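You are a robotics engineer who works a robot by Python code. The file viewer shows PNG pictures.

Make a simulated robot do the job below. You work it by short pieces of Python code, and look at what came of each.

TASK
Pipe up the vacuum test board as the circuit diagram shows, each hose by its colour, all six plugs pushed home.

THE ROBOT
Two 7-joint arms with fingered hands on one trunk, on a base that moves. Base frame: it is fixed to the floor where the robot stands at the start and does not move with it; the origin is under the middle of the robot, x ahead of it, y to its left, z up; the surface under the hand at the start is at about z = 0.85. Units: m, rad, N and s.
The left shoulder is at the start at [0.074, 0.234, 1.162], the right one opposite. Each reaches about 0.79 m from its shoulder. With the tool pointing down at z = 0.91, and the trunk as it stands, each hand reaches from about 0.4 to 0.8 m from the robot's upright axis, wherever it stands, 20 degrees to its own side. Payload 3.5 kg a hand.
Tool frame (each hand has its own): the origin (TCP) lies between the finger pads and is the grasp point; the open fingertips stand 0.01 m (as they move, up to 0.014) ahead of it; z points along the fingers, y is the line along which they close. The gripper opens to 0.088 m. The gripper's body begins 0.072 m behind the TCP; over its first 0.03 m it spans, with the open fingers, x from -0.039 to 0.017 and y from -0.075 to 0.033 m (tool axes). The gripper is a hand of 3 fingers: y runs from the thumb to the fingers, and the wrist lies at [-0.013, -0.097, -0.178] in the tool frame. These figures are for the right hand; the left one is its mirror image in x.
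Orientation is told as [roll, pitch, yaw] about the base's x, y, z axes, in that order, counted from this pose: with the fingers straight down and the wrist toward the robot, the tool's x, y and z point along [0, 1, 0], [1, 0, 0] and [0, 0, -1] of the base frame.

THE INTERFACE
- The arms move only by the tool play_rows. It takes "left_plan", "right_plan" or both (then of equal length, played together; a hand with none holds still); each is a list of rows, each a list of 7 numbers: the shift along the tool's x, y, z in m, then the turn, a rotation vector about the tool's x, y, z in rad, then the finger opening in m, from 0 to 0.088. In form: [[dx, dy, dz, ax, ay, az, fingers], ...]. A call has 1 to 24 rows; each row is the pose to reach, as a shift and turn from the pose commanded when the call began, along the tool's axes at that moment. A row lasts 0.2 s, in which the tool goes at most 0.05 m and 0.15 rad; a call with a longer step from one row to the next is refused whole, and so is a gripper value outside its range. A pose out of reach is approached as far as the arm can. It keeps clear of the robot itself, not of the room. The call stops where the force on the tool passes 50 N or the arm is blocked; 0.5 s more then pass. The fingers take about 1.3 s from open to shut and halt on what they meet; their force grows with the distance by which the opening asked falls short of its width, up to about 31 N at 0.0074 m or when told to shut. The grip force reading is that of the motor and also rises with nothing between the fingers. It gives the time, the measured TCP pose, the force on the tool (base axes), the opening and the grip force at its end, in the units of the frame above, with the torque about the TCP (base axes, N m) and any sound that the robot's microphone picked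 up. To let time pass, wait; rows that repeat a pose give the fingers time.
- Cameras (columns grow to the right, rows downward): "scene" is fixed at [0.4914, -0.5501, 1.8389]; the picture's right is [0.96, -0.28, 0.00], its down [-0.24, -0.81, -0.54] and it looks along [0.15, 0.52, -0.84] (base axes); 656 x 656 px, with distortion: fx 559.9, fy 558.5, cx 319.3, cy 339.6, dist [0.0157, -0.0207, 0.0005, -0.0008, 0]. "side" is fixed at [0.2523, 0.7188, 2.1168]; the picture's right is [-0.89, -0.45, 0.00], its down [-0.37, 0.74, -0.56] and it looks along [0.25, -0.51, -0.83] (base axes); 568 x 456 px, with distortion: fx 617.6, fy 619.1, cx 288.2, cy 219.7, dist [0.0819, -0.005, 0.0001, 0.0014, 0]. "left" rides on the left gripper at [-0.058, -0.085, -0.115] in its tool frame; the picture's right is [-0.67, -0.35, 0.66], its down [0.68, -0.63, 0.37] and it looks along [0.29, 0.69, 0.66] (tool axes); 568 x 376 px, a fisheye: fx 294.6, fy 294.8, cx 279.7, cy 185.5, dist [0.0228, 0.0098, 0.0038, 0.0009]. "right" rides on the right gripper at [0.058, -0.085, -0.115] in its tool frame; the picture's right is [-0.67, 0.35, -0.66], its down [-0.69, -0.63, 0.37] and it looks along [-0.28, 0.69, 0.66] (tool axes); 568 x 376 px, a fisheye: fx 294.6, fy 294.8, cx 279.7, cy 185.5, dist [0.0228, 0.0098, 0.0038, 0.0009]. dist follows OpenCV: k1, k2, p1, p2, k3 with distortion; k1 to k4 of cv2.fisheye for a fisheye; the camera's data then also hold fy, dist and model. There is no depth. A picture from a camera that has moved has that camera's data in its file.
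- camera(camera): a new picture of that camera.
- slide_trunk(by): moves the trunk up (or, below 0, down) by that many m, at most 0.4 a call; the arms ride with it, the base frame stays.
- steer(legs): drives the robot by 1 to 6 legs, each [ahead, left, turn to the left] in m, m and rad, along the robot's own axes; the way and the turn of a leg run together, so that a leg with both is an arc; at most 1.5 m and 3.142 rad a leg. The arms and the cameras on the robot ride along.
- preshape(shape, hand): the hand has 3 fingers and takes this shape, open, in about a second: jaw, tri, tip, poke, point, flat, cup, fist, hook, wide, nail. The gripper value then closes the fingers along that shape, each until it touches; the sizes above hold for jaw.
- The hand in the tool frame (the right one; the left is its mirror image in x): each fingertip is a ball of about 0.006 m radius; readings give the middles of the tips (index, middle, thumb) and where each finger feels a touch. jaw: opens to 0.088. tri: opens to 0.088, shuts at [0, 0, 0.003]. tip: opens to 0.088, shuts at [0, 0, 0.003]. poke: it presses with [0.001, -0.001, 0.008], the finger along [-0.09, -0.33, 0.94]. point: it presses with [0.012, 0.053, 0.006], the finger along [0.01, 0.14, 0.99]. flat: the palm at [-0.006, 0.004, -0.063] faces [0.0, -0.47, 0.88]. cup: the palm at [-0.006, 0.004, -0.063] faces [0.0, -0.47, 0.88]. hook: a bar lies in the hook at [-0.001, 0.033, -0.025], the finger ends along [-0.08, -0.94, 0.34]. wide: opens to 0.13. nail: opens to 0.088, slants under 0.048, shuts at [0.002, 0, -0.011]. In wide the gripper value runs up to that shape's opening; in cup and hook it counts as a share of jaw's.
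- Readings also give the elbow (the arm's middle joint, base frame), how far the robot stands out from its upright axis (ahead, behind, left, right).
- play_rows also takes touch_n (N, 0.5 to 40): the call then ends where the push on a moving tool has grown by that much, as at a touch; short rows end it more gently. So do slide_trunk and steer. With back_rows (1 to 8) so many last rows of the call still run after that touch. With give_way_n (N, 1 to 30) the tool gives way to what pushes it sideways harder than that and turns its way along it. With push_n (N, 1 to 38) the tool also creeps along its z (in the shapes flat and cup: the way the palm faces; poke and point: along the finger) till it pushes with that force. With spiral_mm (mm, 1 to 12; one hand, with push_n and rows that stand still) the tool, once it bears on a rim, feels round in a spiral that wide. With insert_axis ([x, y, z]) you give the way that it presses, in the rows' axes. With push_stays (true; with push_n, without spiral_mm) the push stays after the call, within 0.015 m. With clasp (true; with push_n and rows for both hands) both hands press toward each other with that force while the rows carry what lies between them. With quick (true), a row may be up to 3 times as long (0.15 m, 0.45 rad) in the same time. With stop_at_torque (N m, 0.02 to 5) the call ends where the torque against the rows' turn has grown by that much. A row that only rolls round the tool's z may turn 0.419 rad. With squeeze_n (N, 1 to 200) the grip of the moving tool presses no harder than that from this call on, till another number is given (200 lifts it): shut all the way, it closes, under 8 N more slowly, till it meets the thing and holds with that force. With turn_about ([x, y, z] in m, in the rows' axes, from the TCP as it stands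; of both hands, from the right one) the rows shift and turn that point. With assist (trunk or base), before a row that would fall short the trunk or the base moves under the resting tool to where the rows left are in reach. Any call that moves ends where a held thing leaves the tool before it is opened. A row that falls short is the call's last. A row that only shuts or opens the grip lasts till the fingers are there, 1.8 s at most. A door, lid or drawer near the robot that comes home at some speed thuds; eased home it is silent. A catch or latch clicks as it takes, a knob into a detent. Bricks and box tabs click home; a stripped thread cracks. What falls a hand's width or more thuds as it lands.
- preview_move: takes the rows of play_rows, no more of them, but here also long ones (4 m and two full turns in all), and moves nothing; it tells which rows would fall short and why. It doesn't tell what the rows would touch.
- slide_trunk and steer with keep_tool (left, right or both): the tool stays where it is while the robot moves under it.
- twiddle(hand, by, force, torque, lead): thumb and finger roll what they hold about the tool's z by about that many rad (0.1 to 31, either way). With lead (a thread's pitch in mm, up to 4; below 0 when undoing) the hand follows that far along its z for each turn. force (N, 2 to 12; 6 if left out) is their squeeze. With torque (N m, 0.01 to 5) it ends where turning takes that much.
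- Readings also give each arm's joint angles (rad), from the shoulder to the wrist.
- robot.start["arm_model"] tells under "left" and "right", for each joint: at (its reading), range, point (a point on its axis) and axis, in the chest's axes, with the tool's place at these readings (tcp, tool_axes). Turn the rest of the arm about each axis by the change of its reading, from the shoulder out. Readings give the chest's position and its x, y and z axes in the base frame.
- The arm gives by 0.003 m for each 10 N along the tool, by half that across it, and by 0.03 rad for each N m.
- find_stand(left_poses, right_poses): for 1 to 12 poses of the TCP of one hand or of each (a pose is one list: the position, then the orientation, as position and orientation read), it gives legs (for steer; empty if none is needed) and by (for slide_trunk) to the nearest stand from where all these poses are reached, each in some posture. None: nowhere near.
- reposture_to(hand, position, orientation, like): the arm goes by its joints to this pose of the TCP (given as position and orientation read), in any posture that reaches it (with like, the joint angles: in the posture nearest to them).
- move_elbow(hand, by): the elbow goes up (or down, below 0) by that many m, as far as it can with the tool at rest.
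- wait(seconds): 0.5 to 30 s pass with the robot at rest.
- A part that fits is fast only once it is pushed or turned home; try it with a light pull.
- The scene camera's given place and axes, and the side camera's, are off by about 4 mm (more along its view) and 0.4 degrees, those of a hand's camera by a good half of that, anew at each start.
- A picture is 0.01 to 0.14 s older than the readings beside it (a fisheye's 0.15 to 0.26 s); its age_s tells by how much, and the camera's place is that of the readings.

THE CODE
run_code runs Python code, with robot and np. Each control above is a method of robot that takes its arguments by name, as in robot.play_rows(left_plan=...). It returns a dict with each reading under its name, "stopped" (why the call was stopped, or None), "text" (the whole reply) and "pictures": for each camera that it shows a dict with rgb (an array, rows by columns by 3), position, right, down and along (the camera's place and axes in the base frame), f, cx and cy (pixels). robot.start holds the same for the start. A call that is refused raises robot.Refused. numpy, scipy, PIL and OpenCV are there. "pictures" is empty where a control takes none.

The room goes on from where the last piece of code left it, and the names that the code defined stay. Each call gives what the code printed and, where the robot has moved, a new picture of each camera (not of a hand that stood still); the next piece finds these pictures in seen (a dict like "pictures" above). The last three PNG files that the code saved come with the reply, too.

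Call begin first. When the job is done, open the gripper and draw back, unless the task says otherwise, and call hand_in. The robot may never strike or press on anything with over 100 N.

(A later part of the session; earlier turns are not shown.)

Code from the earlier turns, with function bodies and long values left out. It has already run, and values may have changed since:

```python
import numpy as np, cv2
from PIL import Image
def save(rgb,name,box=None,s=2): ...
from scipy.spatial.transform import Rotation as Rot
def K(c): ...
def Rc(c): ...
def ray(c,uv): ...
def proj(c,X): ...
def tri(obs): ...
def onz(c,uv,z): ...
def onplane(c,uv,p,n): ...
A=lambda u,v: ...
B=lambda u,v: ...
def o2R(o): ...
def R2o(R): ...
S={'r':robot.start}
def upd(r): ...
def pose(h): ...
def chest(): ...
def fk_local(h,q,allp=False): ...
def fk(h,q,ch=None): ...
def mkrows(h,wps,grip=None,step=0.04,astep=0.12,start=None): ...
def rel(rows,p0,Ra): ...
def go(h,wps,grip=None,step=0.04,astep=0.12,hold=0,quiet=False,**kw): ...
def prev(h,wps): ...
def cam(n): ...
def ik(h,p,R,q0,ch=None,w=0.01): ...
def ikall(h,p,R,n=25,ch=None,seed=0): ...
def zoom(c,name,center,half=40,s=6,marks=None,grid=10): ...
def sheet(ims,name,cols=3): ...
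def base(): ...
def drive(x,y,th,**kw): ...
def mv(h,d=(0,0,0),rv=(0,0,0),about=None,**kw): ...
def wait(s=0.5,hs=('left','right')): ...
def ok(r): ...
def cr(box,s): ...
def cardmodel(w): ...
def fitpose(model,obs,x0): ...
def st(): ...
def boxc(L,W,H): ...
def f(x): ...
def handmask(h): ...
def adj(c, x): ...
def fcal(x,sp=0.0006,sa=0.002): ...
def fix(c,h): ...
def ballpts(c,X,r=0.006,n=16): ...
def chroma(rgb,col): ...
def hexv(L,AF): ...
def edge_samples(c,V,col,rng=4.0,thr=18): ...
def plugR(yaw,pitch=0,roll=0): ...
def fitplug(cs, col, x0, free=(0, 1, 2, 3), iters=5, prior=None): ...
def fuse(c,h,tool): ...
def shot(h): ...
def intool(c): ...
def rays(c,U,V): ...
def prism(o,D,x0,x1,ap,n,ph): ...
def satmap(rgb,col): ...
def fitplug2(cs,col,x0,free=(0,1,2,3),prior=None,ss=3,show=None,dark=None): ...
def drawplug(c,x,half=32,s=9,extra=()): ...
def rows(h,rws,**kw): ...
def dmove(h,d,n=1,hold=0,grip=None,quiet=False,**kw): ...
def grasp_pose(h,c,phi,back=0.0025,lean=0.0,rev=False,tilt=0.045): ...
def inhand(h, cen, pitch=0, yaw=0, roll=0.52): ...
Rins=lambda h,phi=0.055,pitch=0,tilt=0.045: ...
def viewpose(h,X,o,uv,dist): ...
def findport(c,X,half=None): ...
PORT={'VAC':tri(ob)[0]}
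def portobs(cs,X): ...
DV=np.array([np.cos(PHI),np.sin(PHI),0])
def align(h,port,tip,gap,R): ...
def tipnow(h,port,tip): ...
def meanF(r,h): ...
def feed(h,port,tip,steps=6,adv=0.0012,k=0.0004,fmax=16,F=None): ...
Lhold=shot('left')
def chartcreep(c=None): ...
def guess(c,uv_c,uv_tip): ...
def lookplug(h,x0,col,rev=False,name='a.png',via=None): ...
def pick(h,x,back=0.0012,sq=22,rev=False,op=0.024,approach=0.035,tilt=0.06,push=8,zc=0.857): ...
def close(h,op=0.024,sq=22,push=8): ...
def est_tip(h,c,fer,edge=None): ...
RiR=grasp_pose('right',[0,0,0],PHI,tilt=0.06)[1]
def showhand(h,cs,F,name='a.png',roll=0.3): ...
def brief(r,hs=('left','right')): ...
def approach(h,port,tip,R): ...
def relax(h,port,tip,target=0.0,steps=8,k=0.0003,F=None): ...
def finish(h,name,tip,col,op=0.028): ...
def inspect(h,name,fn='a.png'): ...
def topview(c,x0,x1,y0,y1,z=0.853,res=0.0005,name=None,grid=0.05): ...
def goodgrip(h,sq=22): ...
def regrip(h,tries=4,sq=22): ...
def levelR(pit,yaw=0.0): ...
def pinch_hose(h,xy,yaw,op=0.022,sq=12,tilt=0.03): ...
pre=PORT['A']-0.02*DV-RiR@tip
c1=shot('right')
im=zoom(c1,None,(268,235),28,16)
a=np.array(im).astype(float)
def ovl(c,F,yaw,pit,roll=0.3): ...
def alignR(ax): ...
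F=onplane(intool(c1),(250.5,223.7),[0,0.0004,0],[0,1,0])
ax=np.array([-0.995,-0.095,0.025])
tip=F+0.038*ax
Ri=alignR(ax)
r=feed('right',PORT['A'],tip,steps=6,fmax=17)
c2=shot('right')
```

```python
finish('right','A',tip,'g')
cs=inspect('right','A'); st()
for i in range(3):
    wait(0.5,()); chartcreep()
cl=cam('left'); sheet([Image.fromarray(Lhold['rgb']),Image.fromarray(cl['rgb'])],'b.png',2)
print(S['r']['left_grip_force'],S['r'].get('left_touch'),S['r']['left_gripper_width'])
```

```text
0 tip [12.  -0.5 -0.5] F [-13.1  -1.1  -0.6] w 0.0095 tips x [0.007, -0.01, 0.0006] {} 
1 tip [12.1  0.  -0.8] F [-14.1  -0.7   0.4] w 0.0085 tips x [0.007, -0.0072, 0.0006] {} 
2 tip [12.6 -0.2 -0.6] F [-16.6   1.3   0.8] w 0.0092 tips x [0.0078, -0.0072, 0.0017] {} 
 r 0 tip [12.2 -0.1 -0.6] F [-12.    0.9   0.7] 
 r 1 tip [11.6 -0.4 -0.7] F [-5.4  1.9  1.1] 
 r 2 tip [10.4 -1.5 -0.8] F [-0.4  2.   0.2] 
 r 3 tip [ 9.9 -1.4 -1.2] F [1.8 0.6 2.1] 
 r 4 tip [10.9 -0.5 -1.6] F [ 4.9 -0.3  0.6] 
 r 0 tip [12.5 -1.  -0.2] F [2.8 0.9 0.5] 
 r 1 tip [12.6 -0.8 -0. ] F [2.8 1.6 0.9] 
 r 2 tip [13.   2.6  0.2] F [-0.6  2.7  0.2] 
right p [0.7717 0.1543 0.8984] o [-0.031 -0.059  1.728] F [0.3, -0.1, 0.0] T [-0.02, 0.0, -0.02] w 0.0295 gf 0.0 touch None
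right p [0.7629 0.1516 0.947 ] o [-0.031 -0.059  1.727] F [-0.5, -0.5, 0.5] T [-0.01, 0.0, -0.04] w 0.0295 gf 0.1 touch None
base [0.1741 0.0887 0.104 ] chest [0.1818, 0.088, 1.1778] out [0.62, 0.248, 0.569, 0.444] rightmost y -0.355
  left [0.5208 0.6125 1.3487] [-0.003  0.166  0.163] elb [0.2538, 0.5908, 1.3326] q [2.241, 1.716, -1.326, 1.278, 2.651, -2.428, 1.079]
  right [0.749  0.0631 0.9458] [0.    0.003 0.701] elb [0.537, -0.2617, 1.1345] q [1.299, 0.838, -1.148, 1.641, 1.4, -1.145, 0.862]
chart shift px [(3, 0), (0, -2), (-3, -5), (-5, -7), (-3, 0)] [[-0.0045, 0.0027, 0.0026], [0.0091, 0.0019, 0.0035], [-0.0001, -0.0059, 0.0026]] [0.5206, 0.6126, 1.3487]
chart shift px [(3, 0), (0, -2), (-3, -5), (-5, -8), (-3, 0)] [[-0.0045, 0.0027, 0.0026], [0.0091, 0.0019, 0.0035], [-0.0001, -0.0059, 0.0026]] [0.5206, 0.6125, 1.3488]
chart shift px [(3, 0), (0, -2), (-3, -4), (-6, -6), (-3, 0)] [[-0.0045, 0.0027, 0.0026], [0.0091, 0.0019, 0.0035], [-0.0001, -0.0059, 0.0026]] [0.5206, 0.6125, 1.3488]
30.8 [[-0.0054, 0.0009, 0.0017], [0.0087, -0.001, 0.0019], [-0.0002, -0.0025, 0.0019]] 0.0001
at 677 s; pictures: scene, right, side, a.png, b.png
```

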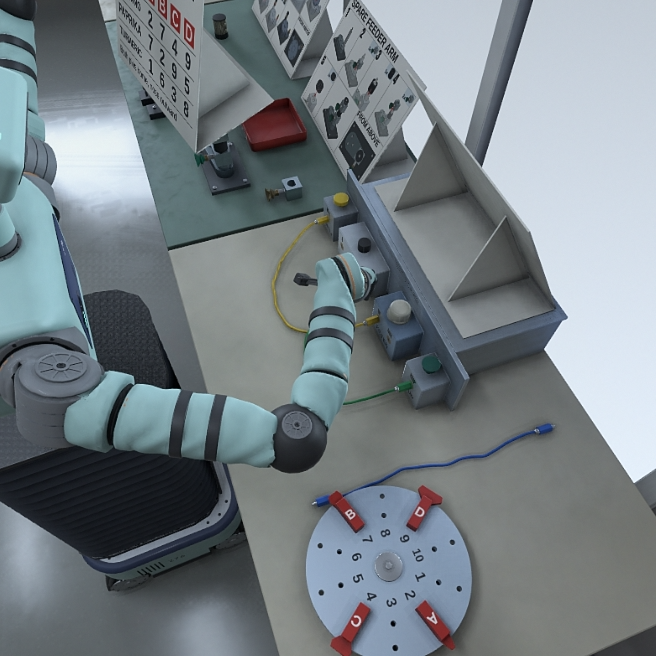

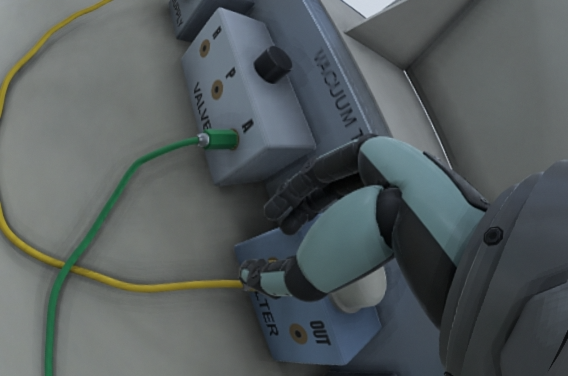

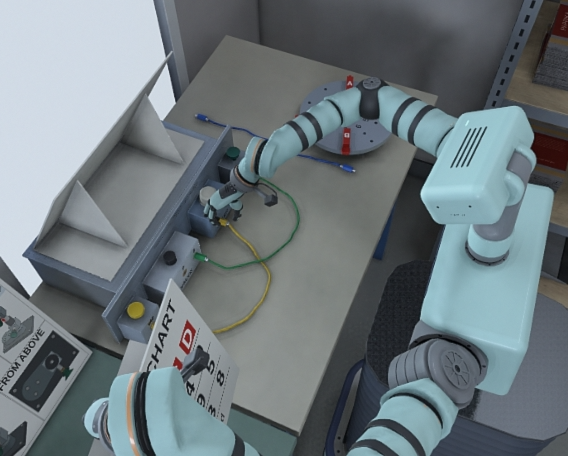

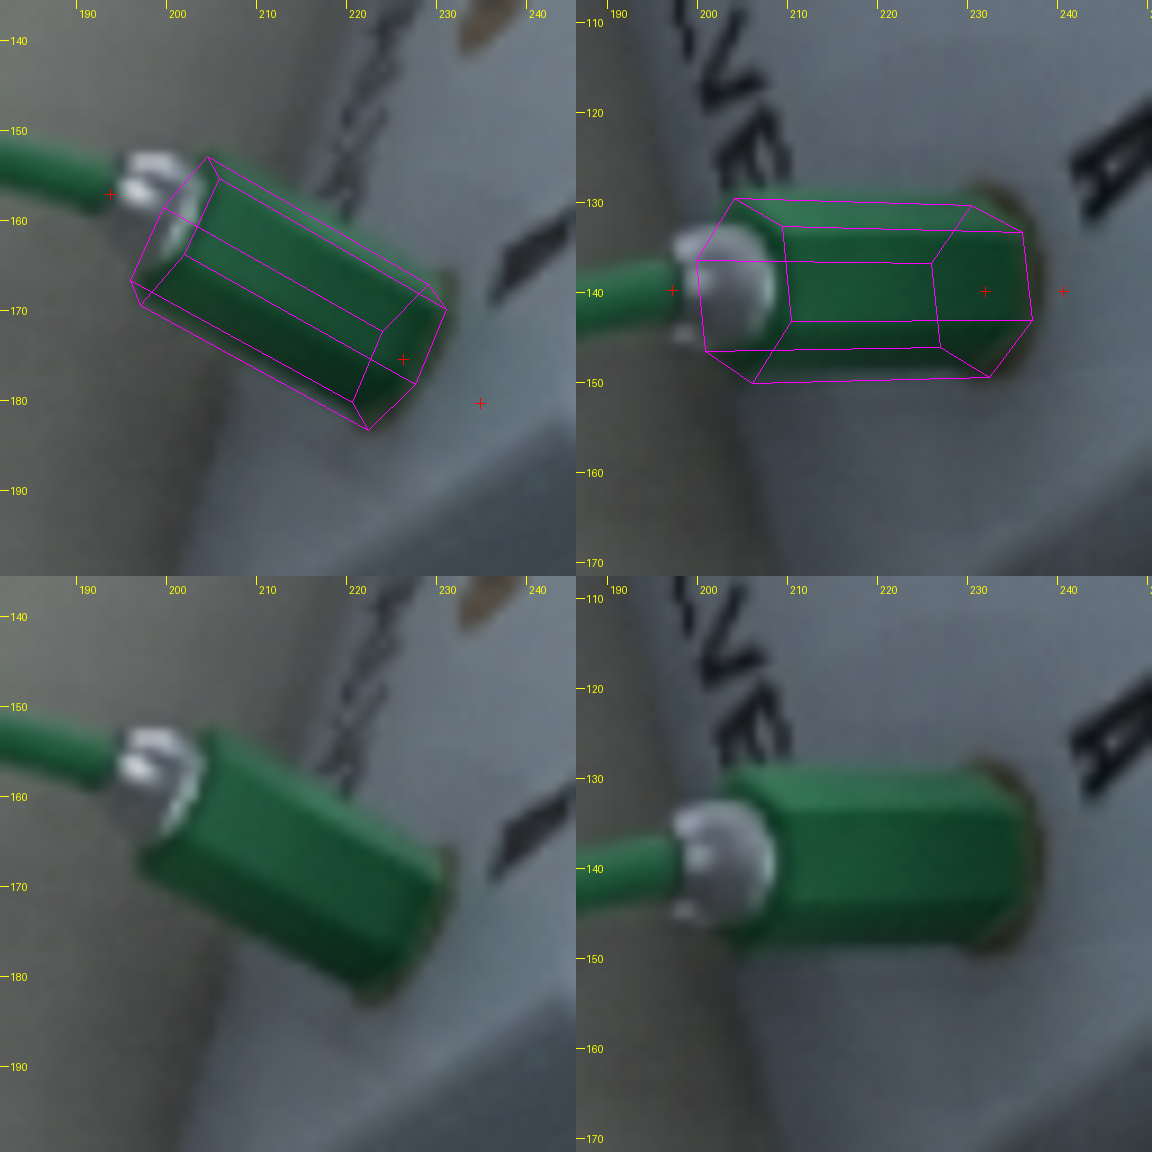

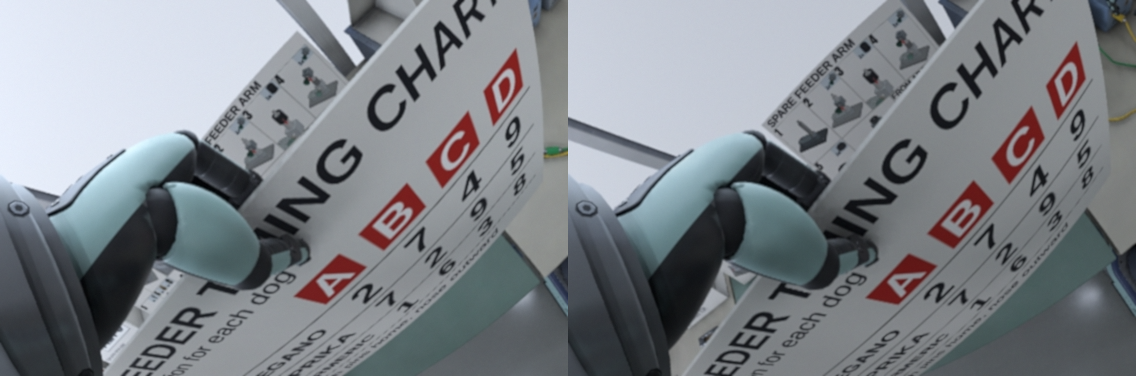

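```python
r=ok(go('right',[([0.70,0.04,1.01],o2R([0,0,0.7])),([0.68,-0.20,1.0],o2R([0,0,0.5]))],step=0.03,hold=1)); st()
cA=shot('right')
r=ok(go('right',[([0.80,-0.245,0.99],o2R([0,0,0.5]))],step=0.03,hold=1)); st()
cB=shot('right')
sheet([topview(cA,0.45,0.90,-0.45,-0.10,res=0.0007),topview(cB,0.62,1.07,-0.45,-0.10,res=0.0007)],'a.png',2)
sheet([Image.fromarray(cA['rgb']).resize((1136,752),Image.LANCZOS)],'b.png')
for yaw in (0.8,1.1,1.4):
  for xx in (0.80,0.84,0.88):
    s=ikall('right',[xx,-0.27,0.861],o2R([0,0.03,yaw]),n=6); print(yaw,xx,len(s),np.round(s[0][1],2) if s else None)
```

```text
right p [ 0.6788 -0.202   0.9998] o [ 0.    -0.001  0.496] F [0.2, -0.4, -0.5] T [0.02, 0.02, -0.01] w 0.0295 gf 0.1 touch None
base [0.1741 0.0887 0.104 ] chest [0.1807, 0.0864, 1.178] out [0.525, 0.248, 0.568, 0.596] rightmost y -0.507
  left [0.5207 0.6133 1.3483] [-0.002  0.166  0.163] elb [0.2536, 0.5948, 1.3343] q [2.239, 1.714, -1.326, 1.276, 2.649, -2.426, 1.075]
  right [ 0.6788 -0.202   0.9998] [ 0.    -0.001  0.496] elb [0.3656, -0.4263, 1.234] q [0.998, 1.696, -0.984, 2.04, 1.707, -0.864, 0.552]
right p [ 0.8    -0.2438  0.9877] o [ 0.    -0.002  0.5  ] F [-0.3, -0.5, -0.1] T [0.0, 0.02, 0.0] w 0.0295 gf 0.1 touch None
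base [0.1741 0.0887 0.104 ] chest [0.1805, 0.0863, 1.1792] out [0.642, 0.248, 0.568, 0.556] rightmost y -0.467
  left [0.5203 0.6131 1.3485] [-0.002  0.166  0.163] elb [0.2519, 0.591, 1.3293] q [2.231, 1.719, -1.326, 1.285, 2.642, -2.412, 1.068]
  right [ 0.8    -0.2438  0.9877] [ 0.    -0.002  0.5  ] elb [0.4452, -0.383, 1.1843] q [1.107, 1.36, -0.993, 1.403, 1.939, -1.011, 0.129]
0.8 0.8 6 [ 0.74  0.7   0.09  0.97  1.53 -1.63 -0.45]
0.8 0.84 6 [ 1.3   0.95 -1.69  0.56 -0.74  1.02  1.62]
0.8 0.88 0 None
1.1 0.8 6 [ 1.28  1.05 -1.68  0.7  -0.77  1.16  1.32]
1.1 0.84 0 None
1.1 0.88 0 None
1.4 0.8 0 None
1.4 0.84 0 None
1.4 0.88 0 None
at 682 s; pictures: scene, right, side, a.png, b.png
```

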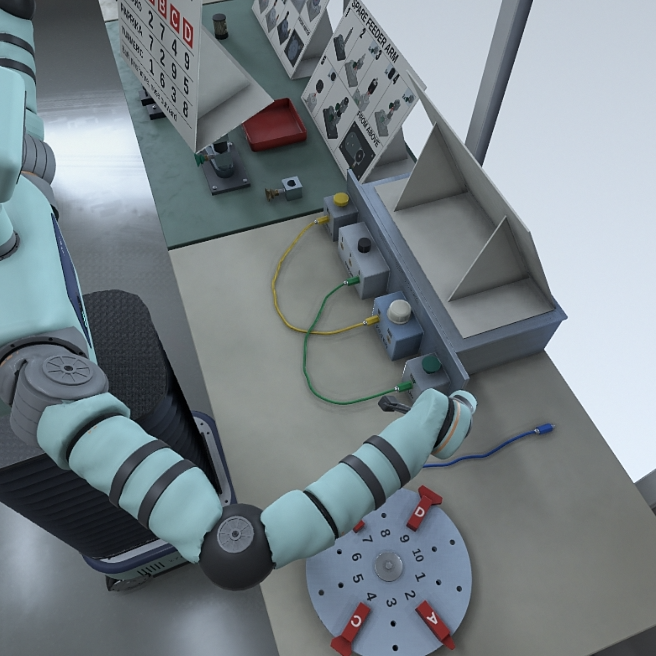

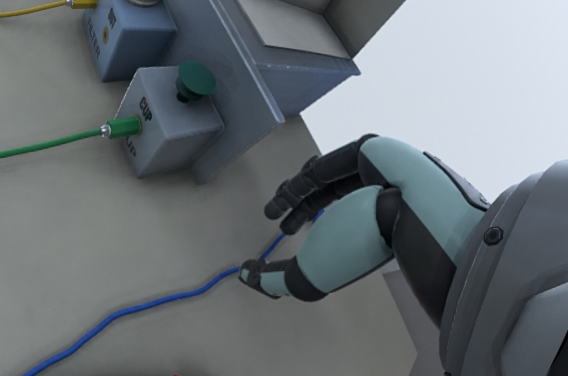

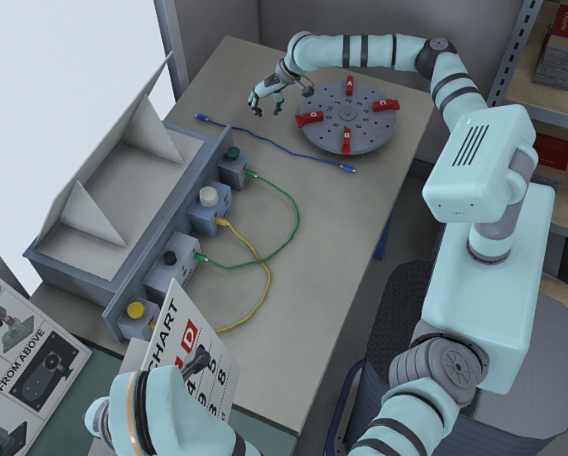

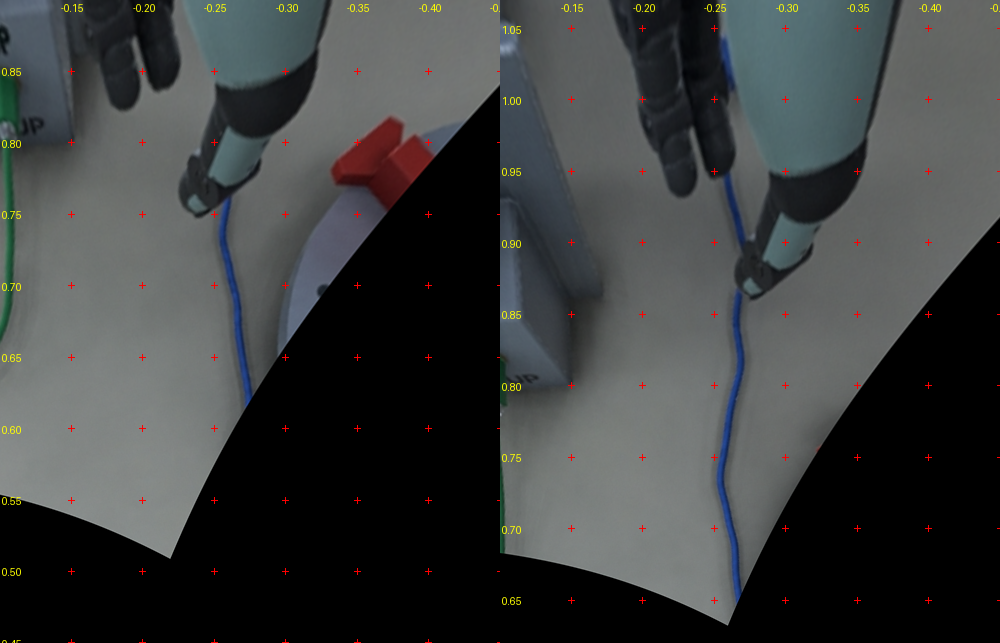

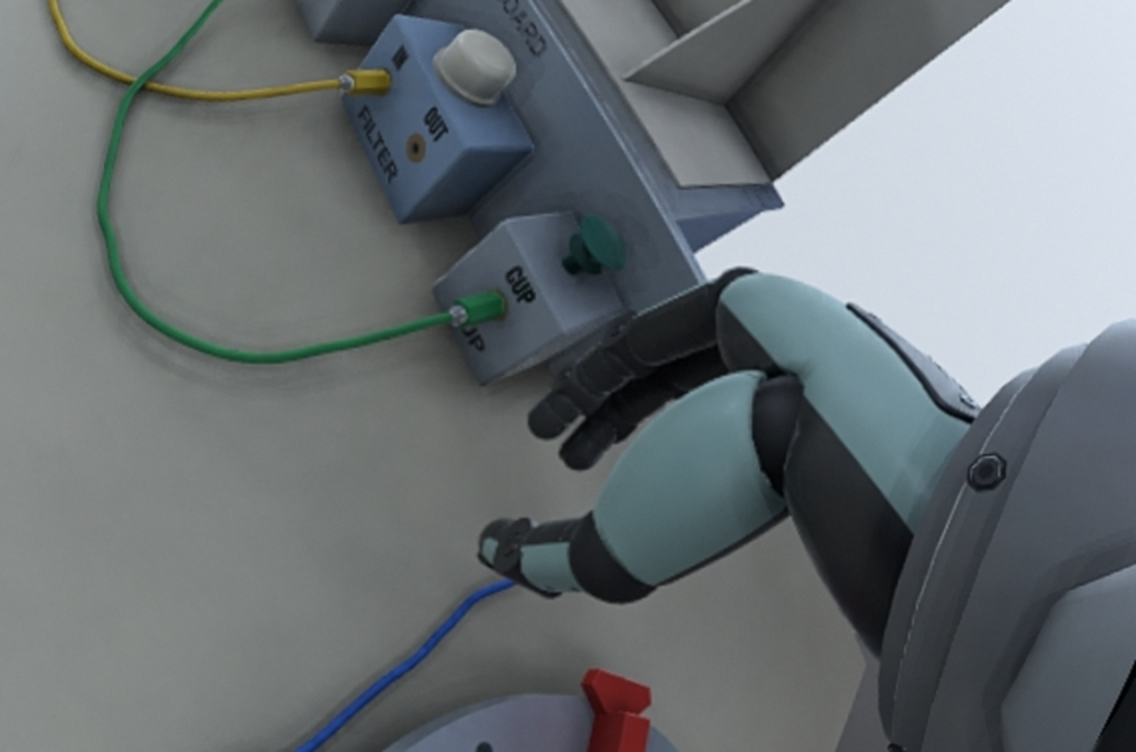

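```python
prev('right',[([0.818,-0.267,0.90],o2R([0,0.03,0.85])),([0.818,-0.267,0.858],o2R([0,0.03,0.85])),([0.66,-0.19,0.858],o2R([0,0.03,0.9])),([0.56,-0.15,0.858],o2R([0,0.03,0.9]))])
r=ok(go('right',([0.818,-0.267,0.93],o2R([0,0.03,0.85])),step=0.02,grip=0.036,hold=1)); st()
c=shot('right'); topview(c,0.70,0.95,-0.38,-0.15,res=0.0005,name='a.png')
```

```text
every row is in reach
right fingertips at the last pose, as now bent (base frame): [[0.569, -0.131, 0.856], [0.58, -0.139, 0.856], [0.548, -0.165, 0.858]]
right p [ 0.8187 -0.2658  0.9295] o [0.004 0.026 0.85 ] F [0.2, 0.1, -0.6] T [0.01, 0.01, 0.01] w 0.0364 gf 0.1 touch None
base [0.1741 0.0887 0.104 ] chest [0.1806, 0.0863, 1.1792] out [0.657, 0.248, 0.568, 0.542] rightmost y -0.453
  left [0.5202 0.6132 1.3486] [-0.002  0.166  0.163] elb [0.2519, 0.591, 1.3293] q [2.231, 1.721, -1.326, 1.286, 2.644, -2.414, 1.068]
  right [ 0.8187 -0.2658  0.9295] [0.004 0.026 0.85 ] elb [0.4785, -0.3464, 1.1373] q [1.063, 1.121, -0.876, 0.939, 2.238, -1.258, -0.534]
at 684 s; pictures: scene, right, side, a.png
```

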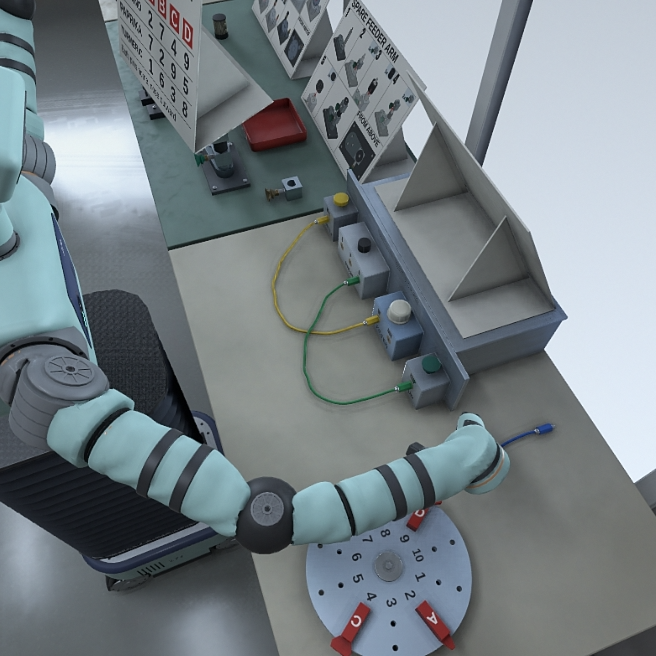

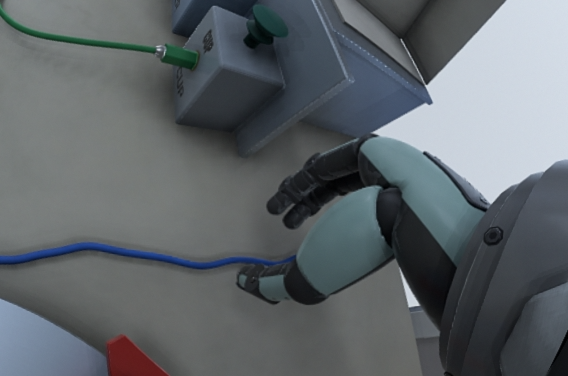

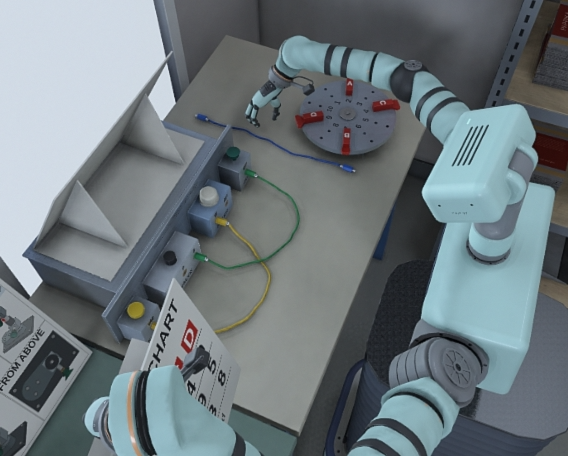

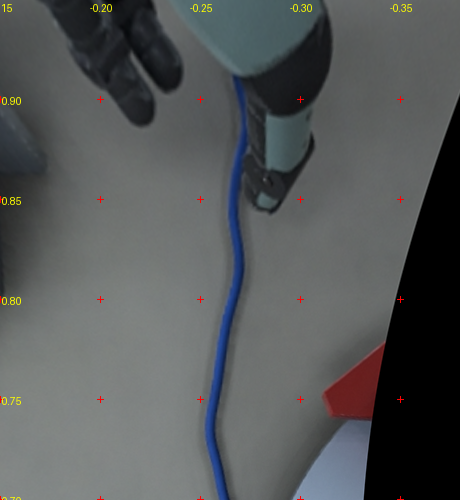

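```python
r=pinch_hose('right',(0.819,-0.2685),0.85,op=0.036)
c=shot('right'); zoom(c,'a.png',(265,240),110,4)
p,R=pose('right')
r=go('right',[(p+np.array([-0.03,0.04,0]),R),(p+np.array([-0.09,0.065,0]),R)],step=0.01,push_n=2); st()
```

```text
touch [ 0.8206 -0.2683  0.8609] None
right p [ 0.8194 -0.2689  0.8613] o [-0.001  0.036  0.848] F [-0.9, -0.2, 5.0] T [-0.01, 0.03, -0.02] w 0.0 gf 12.0 touch None
[[0.006, -0.0041, 0.0], [-0.0082, 0.0018, 0.0038], [0.0006, -0.0073, 0.0031]]
right p [ 0.728  -0.2035  0.8602] o [-0.002  0.036  0.848] F [0.2, 0.2, 1.5] T [-0.04, 0.01, -0.01] w 0.0 gf 11.7 touch None
base [0.1741 0.0887 0.104 ] chest [0.1803, 0.0861, 1.1764] out [0.56, 0.248, 0.567, 0.562] rightmost y -0.473
  left [0.5191 0.6126 1.3488] [-0.003  0.166  0.163] elb [0.2543, 0.5904, 1.3327] q [2.246, 1.712, -1.326, 1.271, 2.655, -2.435, 1.08]
  right [ 0.728  -0.2035  0.8602] [-0.002  0.036  0.848] elb [0.4252, -0.3917, 1.1276] q [0.836, 1.307, -0.976, 1.557, 1.93, -0.836, -0.264]
at 696 s; pictures: scene, right, side, a.png
```

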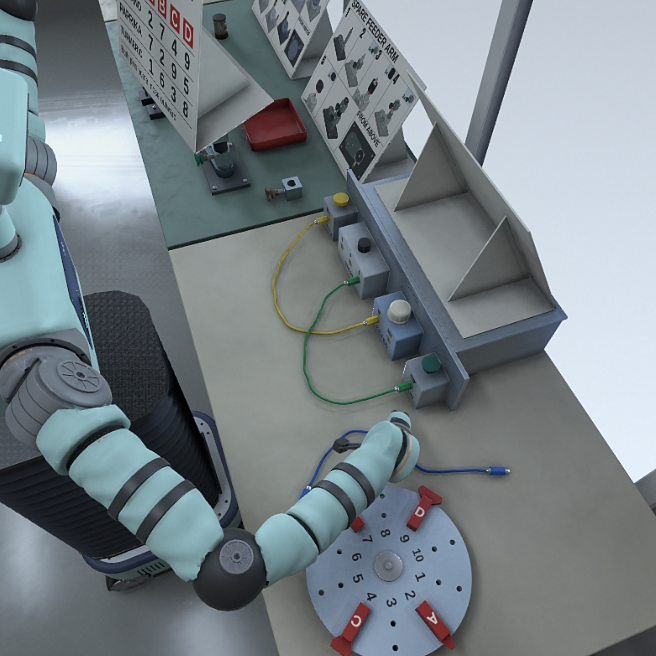

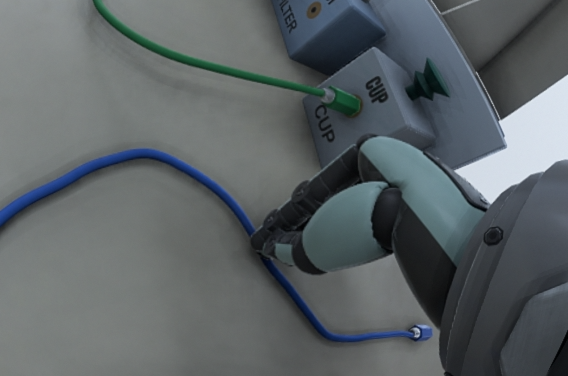

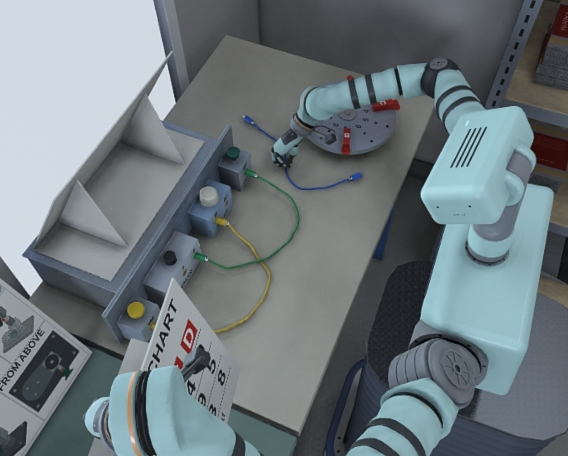

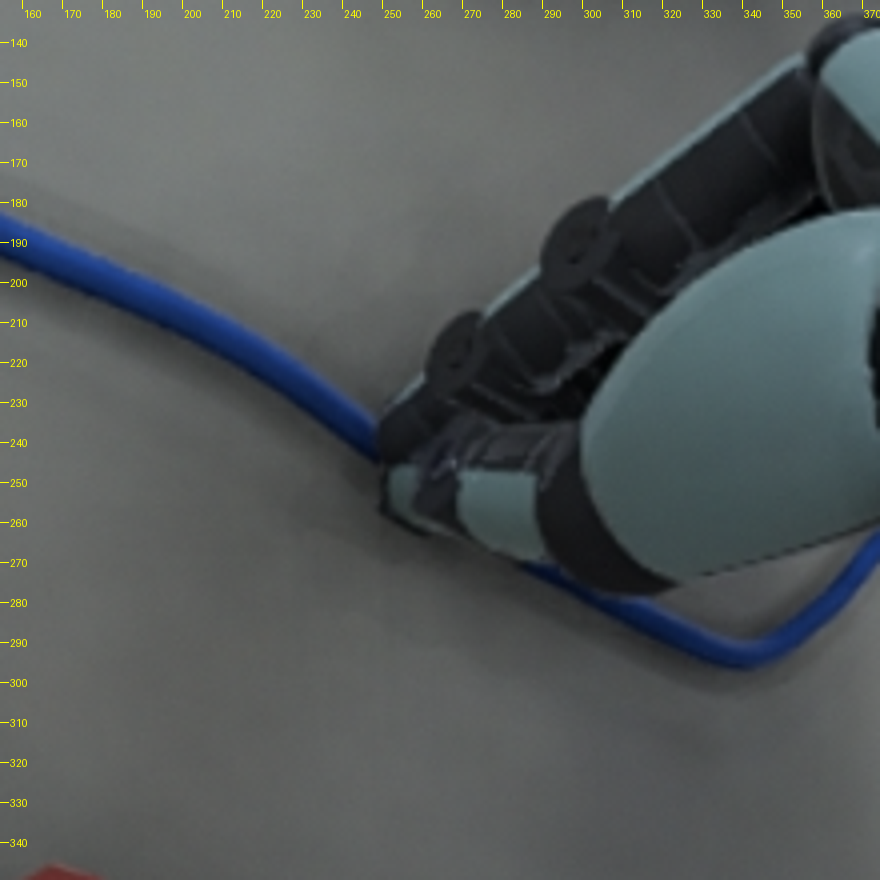

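```python
p,R=pose('right')
r=go('right',[(np.array([0.66,-0.185,p[2]]),o2R([0,0.035,0.95]))],step=0.01,push_n=2); st()
cs_=cam('scene'); sd_=cam('side')
sheet([topview(cs_,0.40,1.0,-0.45,0.05,res=0.001),topview(sd_,0.40,1.0,-0.45,0.05,res=0.001)],'a.png',2)
```

```text
right p [ 0.6612 -0.1846  0.8624] o [0.    0.038 0.952] F [0.3, 0.5, 1.2] T [-0.02, -0.02, 0.05] w 0.0 gf 12.0 touch None
base [0.1741 0.0887 0.104 ] chest [0.1802, 0.0861, 1.1764] out [0.494, 0.248, 0.567, 0.585] rightmost y -0.496
  left [0.5192 0.6125 1.3488] [-0.003  0.166  0.163] elb [0.2543, 0.5904, 1.3327] q [2.246, 1.712, -1.326, 1.271, 2.653, -2.435, 1.08]
  right [ 0.6612 -0.1846  0.8624] [0.    0.038 0.952] elb [0.392, -0.4138, 1.1478] q [0.733, 1.438, -0.969, 1.834, 1.85, -0.747, -0.229]
at 699 s; pictures: scene, right, side, a.png
```

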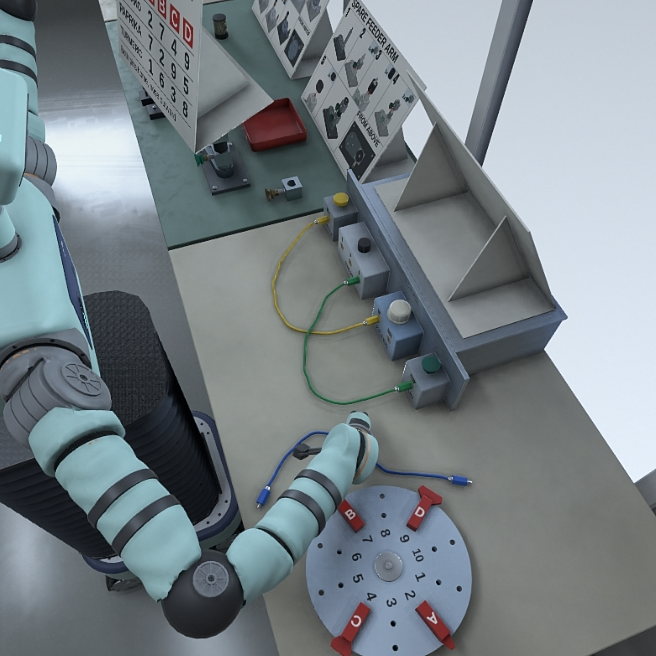

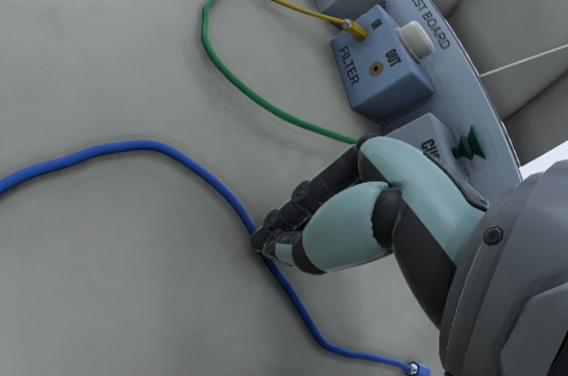

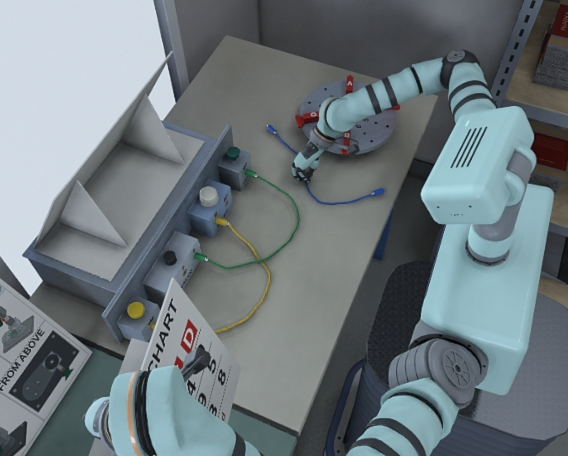

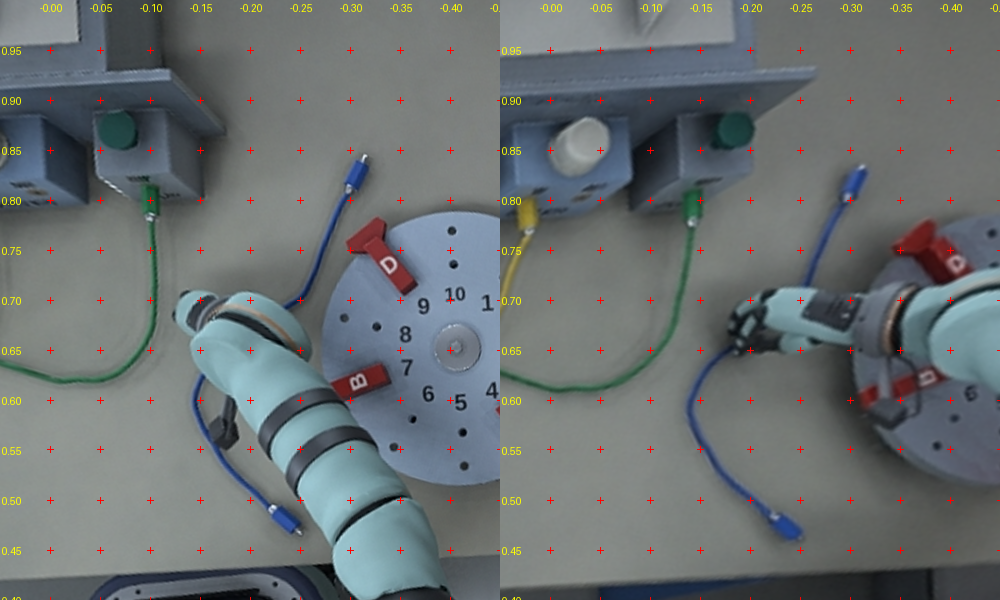

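```python
def tv(x0=0.40,x1=1.0,y0=-0.45,y1=0.15,name='a.png'):
    global cs_,sd_
    cs_=cam('scene'); sd_=cam('side')
    sheet([topview(cs_,x0,x1,y0,y1,res=0.001),topview(sd_,x0,x1,y0,y1,res=0.001)],name,2)
p,R=pose('right')
r=go('right',[(np.array([0.675,-0.15,p[2]]),o2R([0,0.035,1.25]))],step=0.008,astep=0.06,push_n=2); tv()
```

```text
right p [ 0.6753 -0.152   0.8621] o [-0.001  0.033  1.25 ] F [-1.0, -1.1, 3.6] T [-0.01, -0.02, -0.01] w 0.0 gf 12.2 touch None
at 702 s; pictures: scene, right, side, a.png
```

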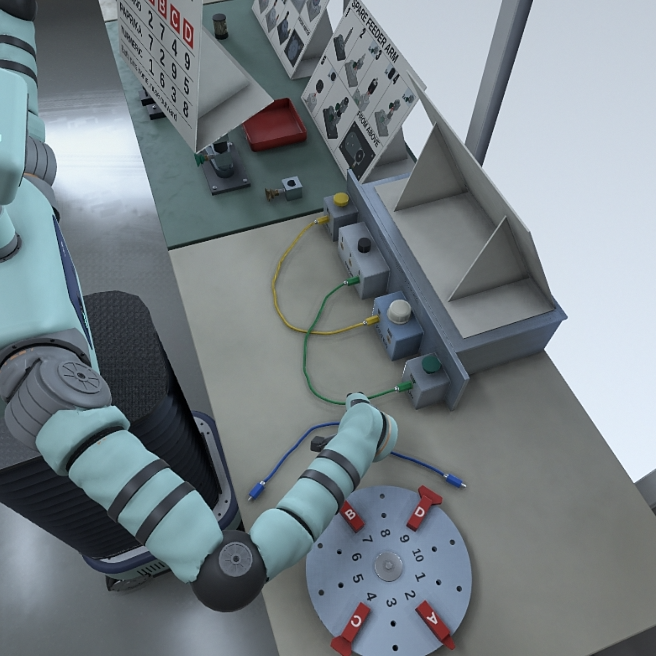

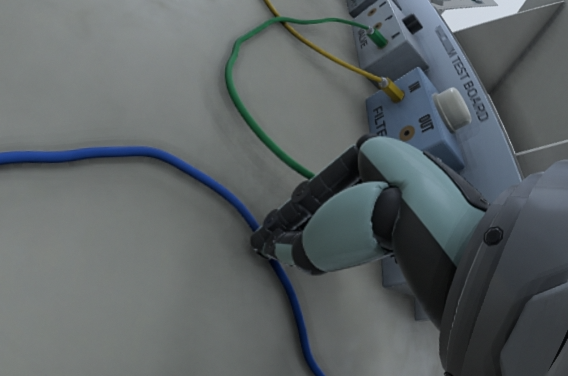

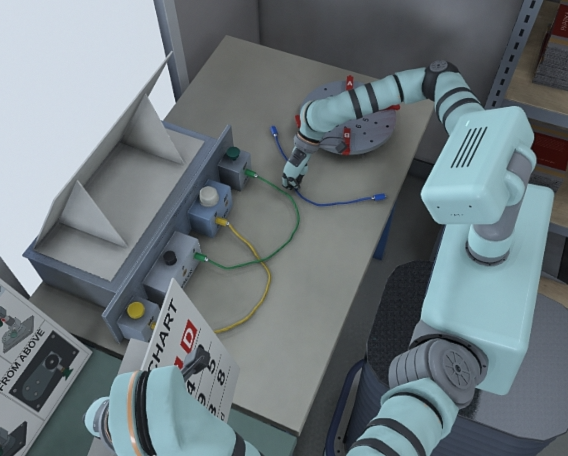

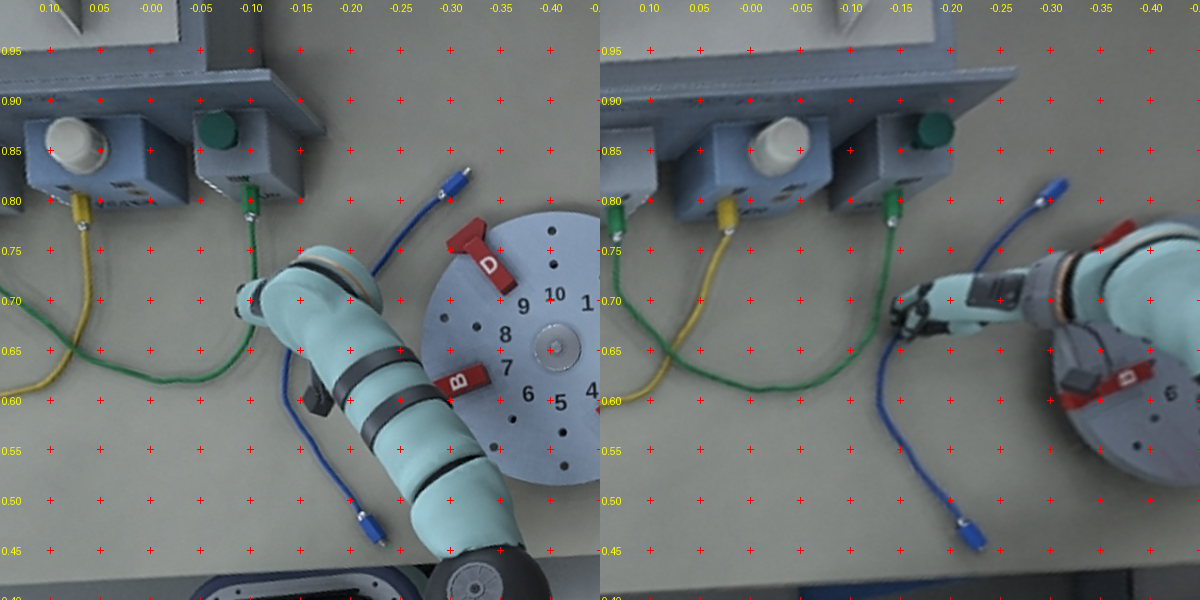

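```python
p,R=pose('right')
r=go('right',[(np.array([0.755,-0.19,p[2]]),o2R([0,0.035,1.15]))],step=0.008,astep=0.06,push_n=2)
r=dmove('right',[0,0,0.002],grip=0.026,hold=4)
r=ok(dmove('right',[0,0,0.06],n=3))
r=ok(go('right',([0.62,-0.17,0.94],o2R([0,0.03,1.4])),step=0.025,hold=1)); st()
c=shot('right'); topview(c,0.42,0.80,-0.33,0.05,res=0.0005,name='b.png'); tv()
```

```text
right p [ 0.7545 -0.1894  0.8624] o [-0.005  0.03   1.151] F [-0.5, 0.2, 0.2] T [-0.01, 0.0, -0.01] w 0.0 gf 12.4 touch None
right p [ 0.7536 -0.1889  0.8638] o [-0.003  0.03   1.151] F [1.2, -2.1, 3.8] T [0.04, -0.05, 0.0] w 0.0284 gf 0.0 touch None
right p [ 0.7552 -0.1881  0.9237] o [-0.001  0.032  1.151] F [-0.4, -0.2, 0.7] T [0.01, 0.0, -0.01] w 0.0257 gf 0.0 touch None
right p [ 0.6207 -0.1705  0.9412] o [0.002 0.033 1.399] F [0.2, 0.4, 0.1] T [0.03, 0.01, 0.02] w 0.0257 gf 0.0 touch None
base [0.1741 0.0887 0.104 ] chest [0.1814, 0.0862, 1.1753] out [0.459, 0.248, 0.567, 0.593] rightmost y -0.504
  left [0.52   0.6129 1.3491] [-0.002  0.166  0.163] elb [0.2576, 0.5924, 1.3301] q [2.253, 1.709, -1.326, 1.264, 2.658, -2.445, 1.086]
  right [ 0.6207 -0.1705  0.9412] [0.002 0.033 1.399] elb [0.3803, -0.4222, 1.1816] q [0.775, 1.55, -0.827, 1.941, 2.309, -1.089, -0.609]
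at 709 s; pictures: scene, right, side, b.png, a.png
```

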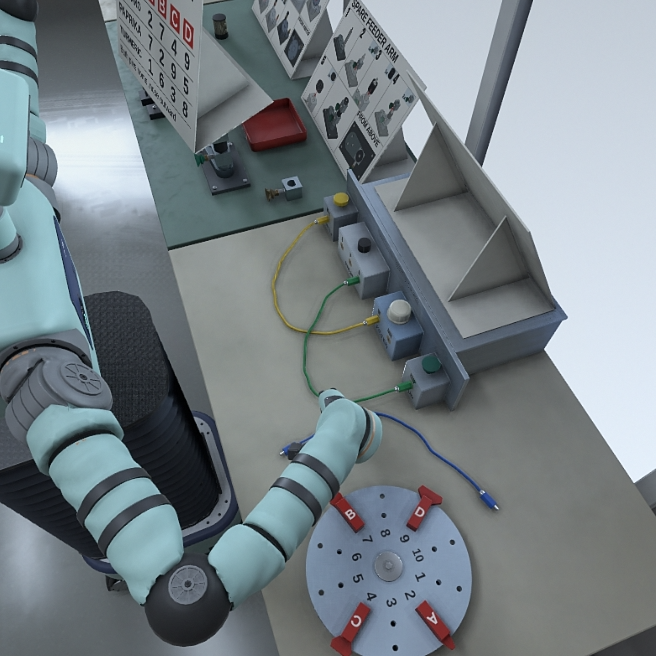

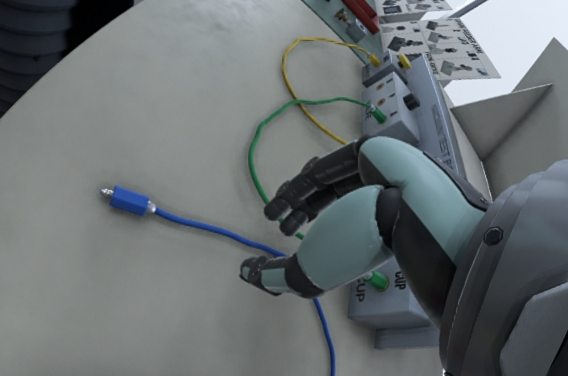

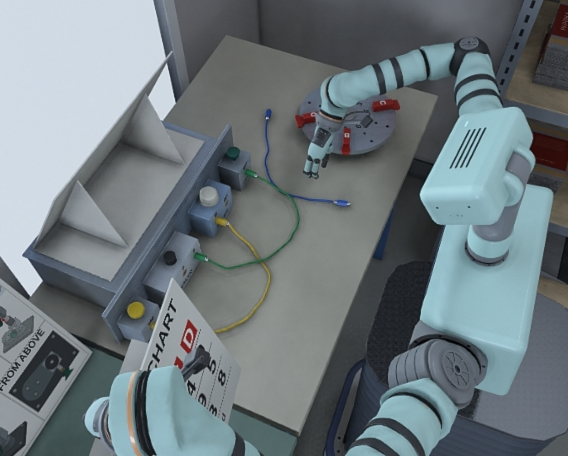

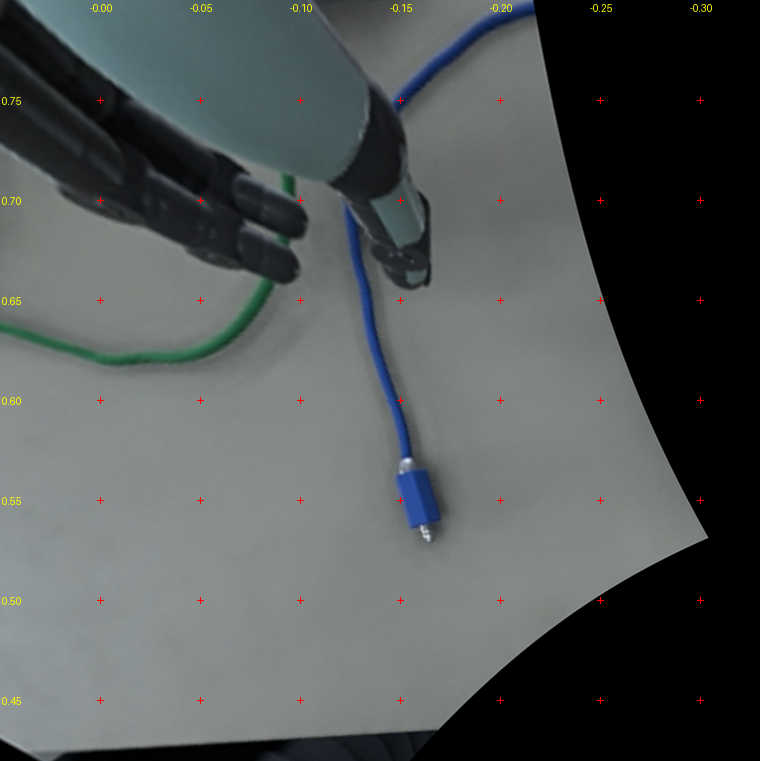

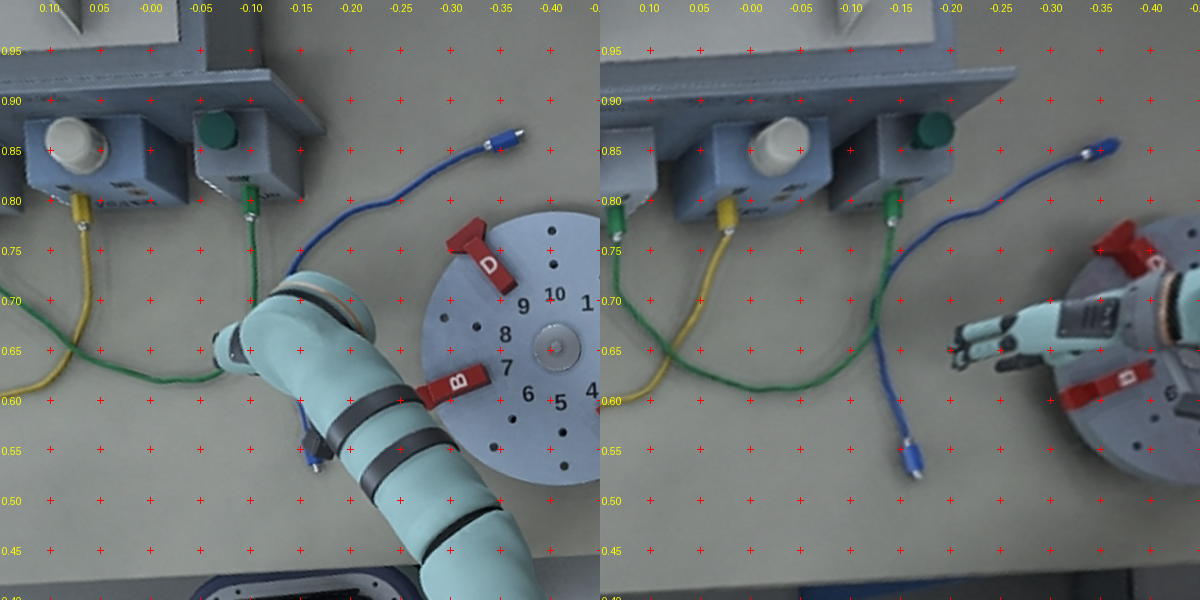

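```python
prev('right',[([0.606,-0.147,0.86],o2R([0,0.03,1.7])),([0.56,-0.11,0.86],o2R([0,0.03,1.25])),([0.535,-0.04,0.86],o2R([0,0.03,0.8])),([0.525,0.04,0.86],o2R([0,0.03,0.55])),([0.52,0.13,0.86],o2R([0,0.03,0.4]))])
r=pinch_hose('right',(0.606,-0.147),1.7,op=0.024)
p,R=pose('right'); z=p[2]
r=go('right',[(np.array([0.565,-0.115,z]),o2R([0,0.03,1.25])),(np.array([0.54,-0.05,z]),o2R([0,0.03,0.85]))],step=0.01,astep=0.07,push_n=2); st(); tv()
```

```text
every row is in reach
right fingertips at the last pose, as now bent (base frame): [[0.534, 0.142, 0.855], [0.539, 0.129, 0.855], [0.5, 0.122, 0.856]]
touch [ 0.6052 -0.147   0.8613] [[0.0076, 0.0189, 0.0095], None, None]
right p [ 0.6061 -0.1483  0.8616] o [-0.001  0.031  1.7  ] F [-1.4, -0.2, 3.6] T [0.03, 0.01, 0.03] w 0.0003 gf 11.9 touch None
[[0.0019, 0.0026, 0.0031], [-0.0105, 0.0014, 0.0041], [-0.0017, -0.0061, 0.0039]]
right p [ 0.5381 -0.049   0.8621] o [0.    0.025 0.848] F [0.9, -0.4, 3.5] T [-0.04, -0.02, -0.01] w 0.0003 gf 12.1 touch None
base [0.1741 0.0887 0.104 ] chest [0.1804, 0.0871, 1.1737] out [0.444, 0.248, 0.567, 0.566] rightmost y -0.477
  left [0.5195 0.6132 1.3493] [-0.003  0.166  0.163] elb [0.2541, 0.5883, 1.3305] q [2.251, 1.709, -1.326, 1.264, 2.658, -2.445, 1.084]
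  right [ 0.5381 -0.049   0.8621] [0.    0.025 0.848] elb [0.3955, -0.3966, 1.0778] q [0.569, 1.223, -0.885, 2.405, 1.035, -1.138, 0.901]
at 720 s; pictures: scene, right, side, a.png
```

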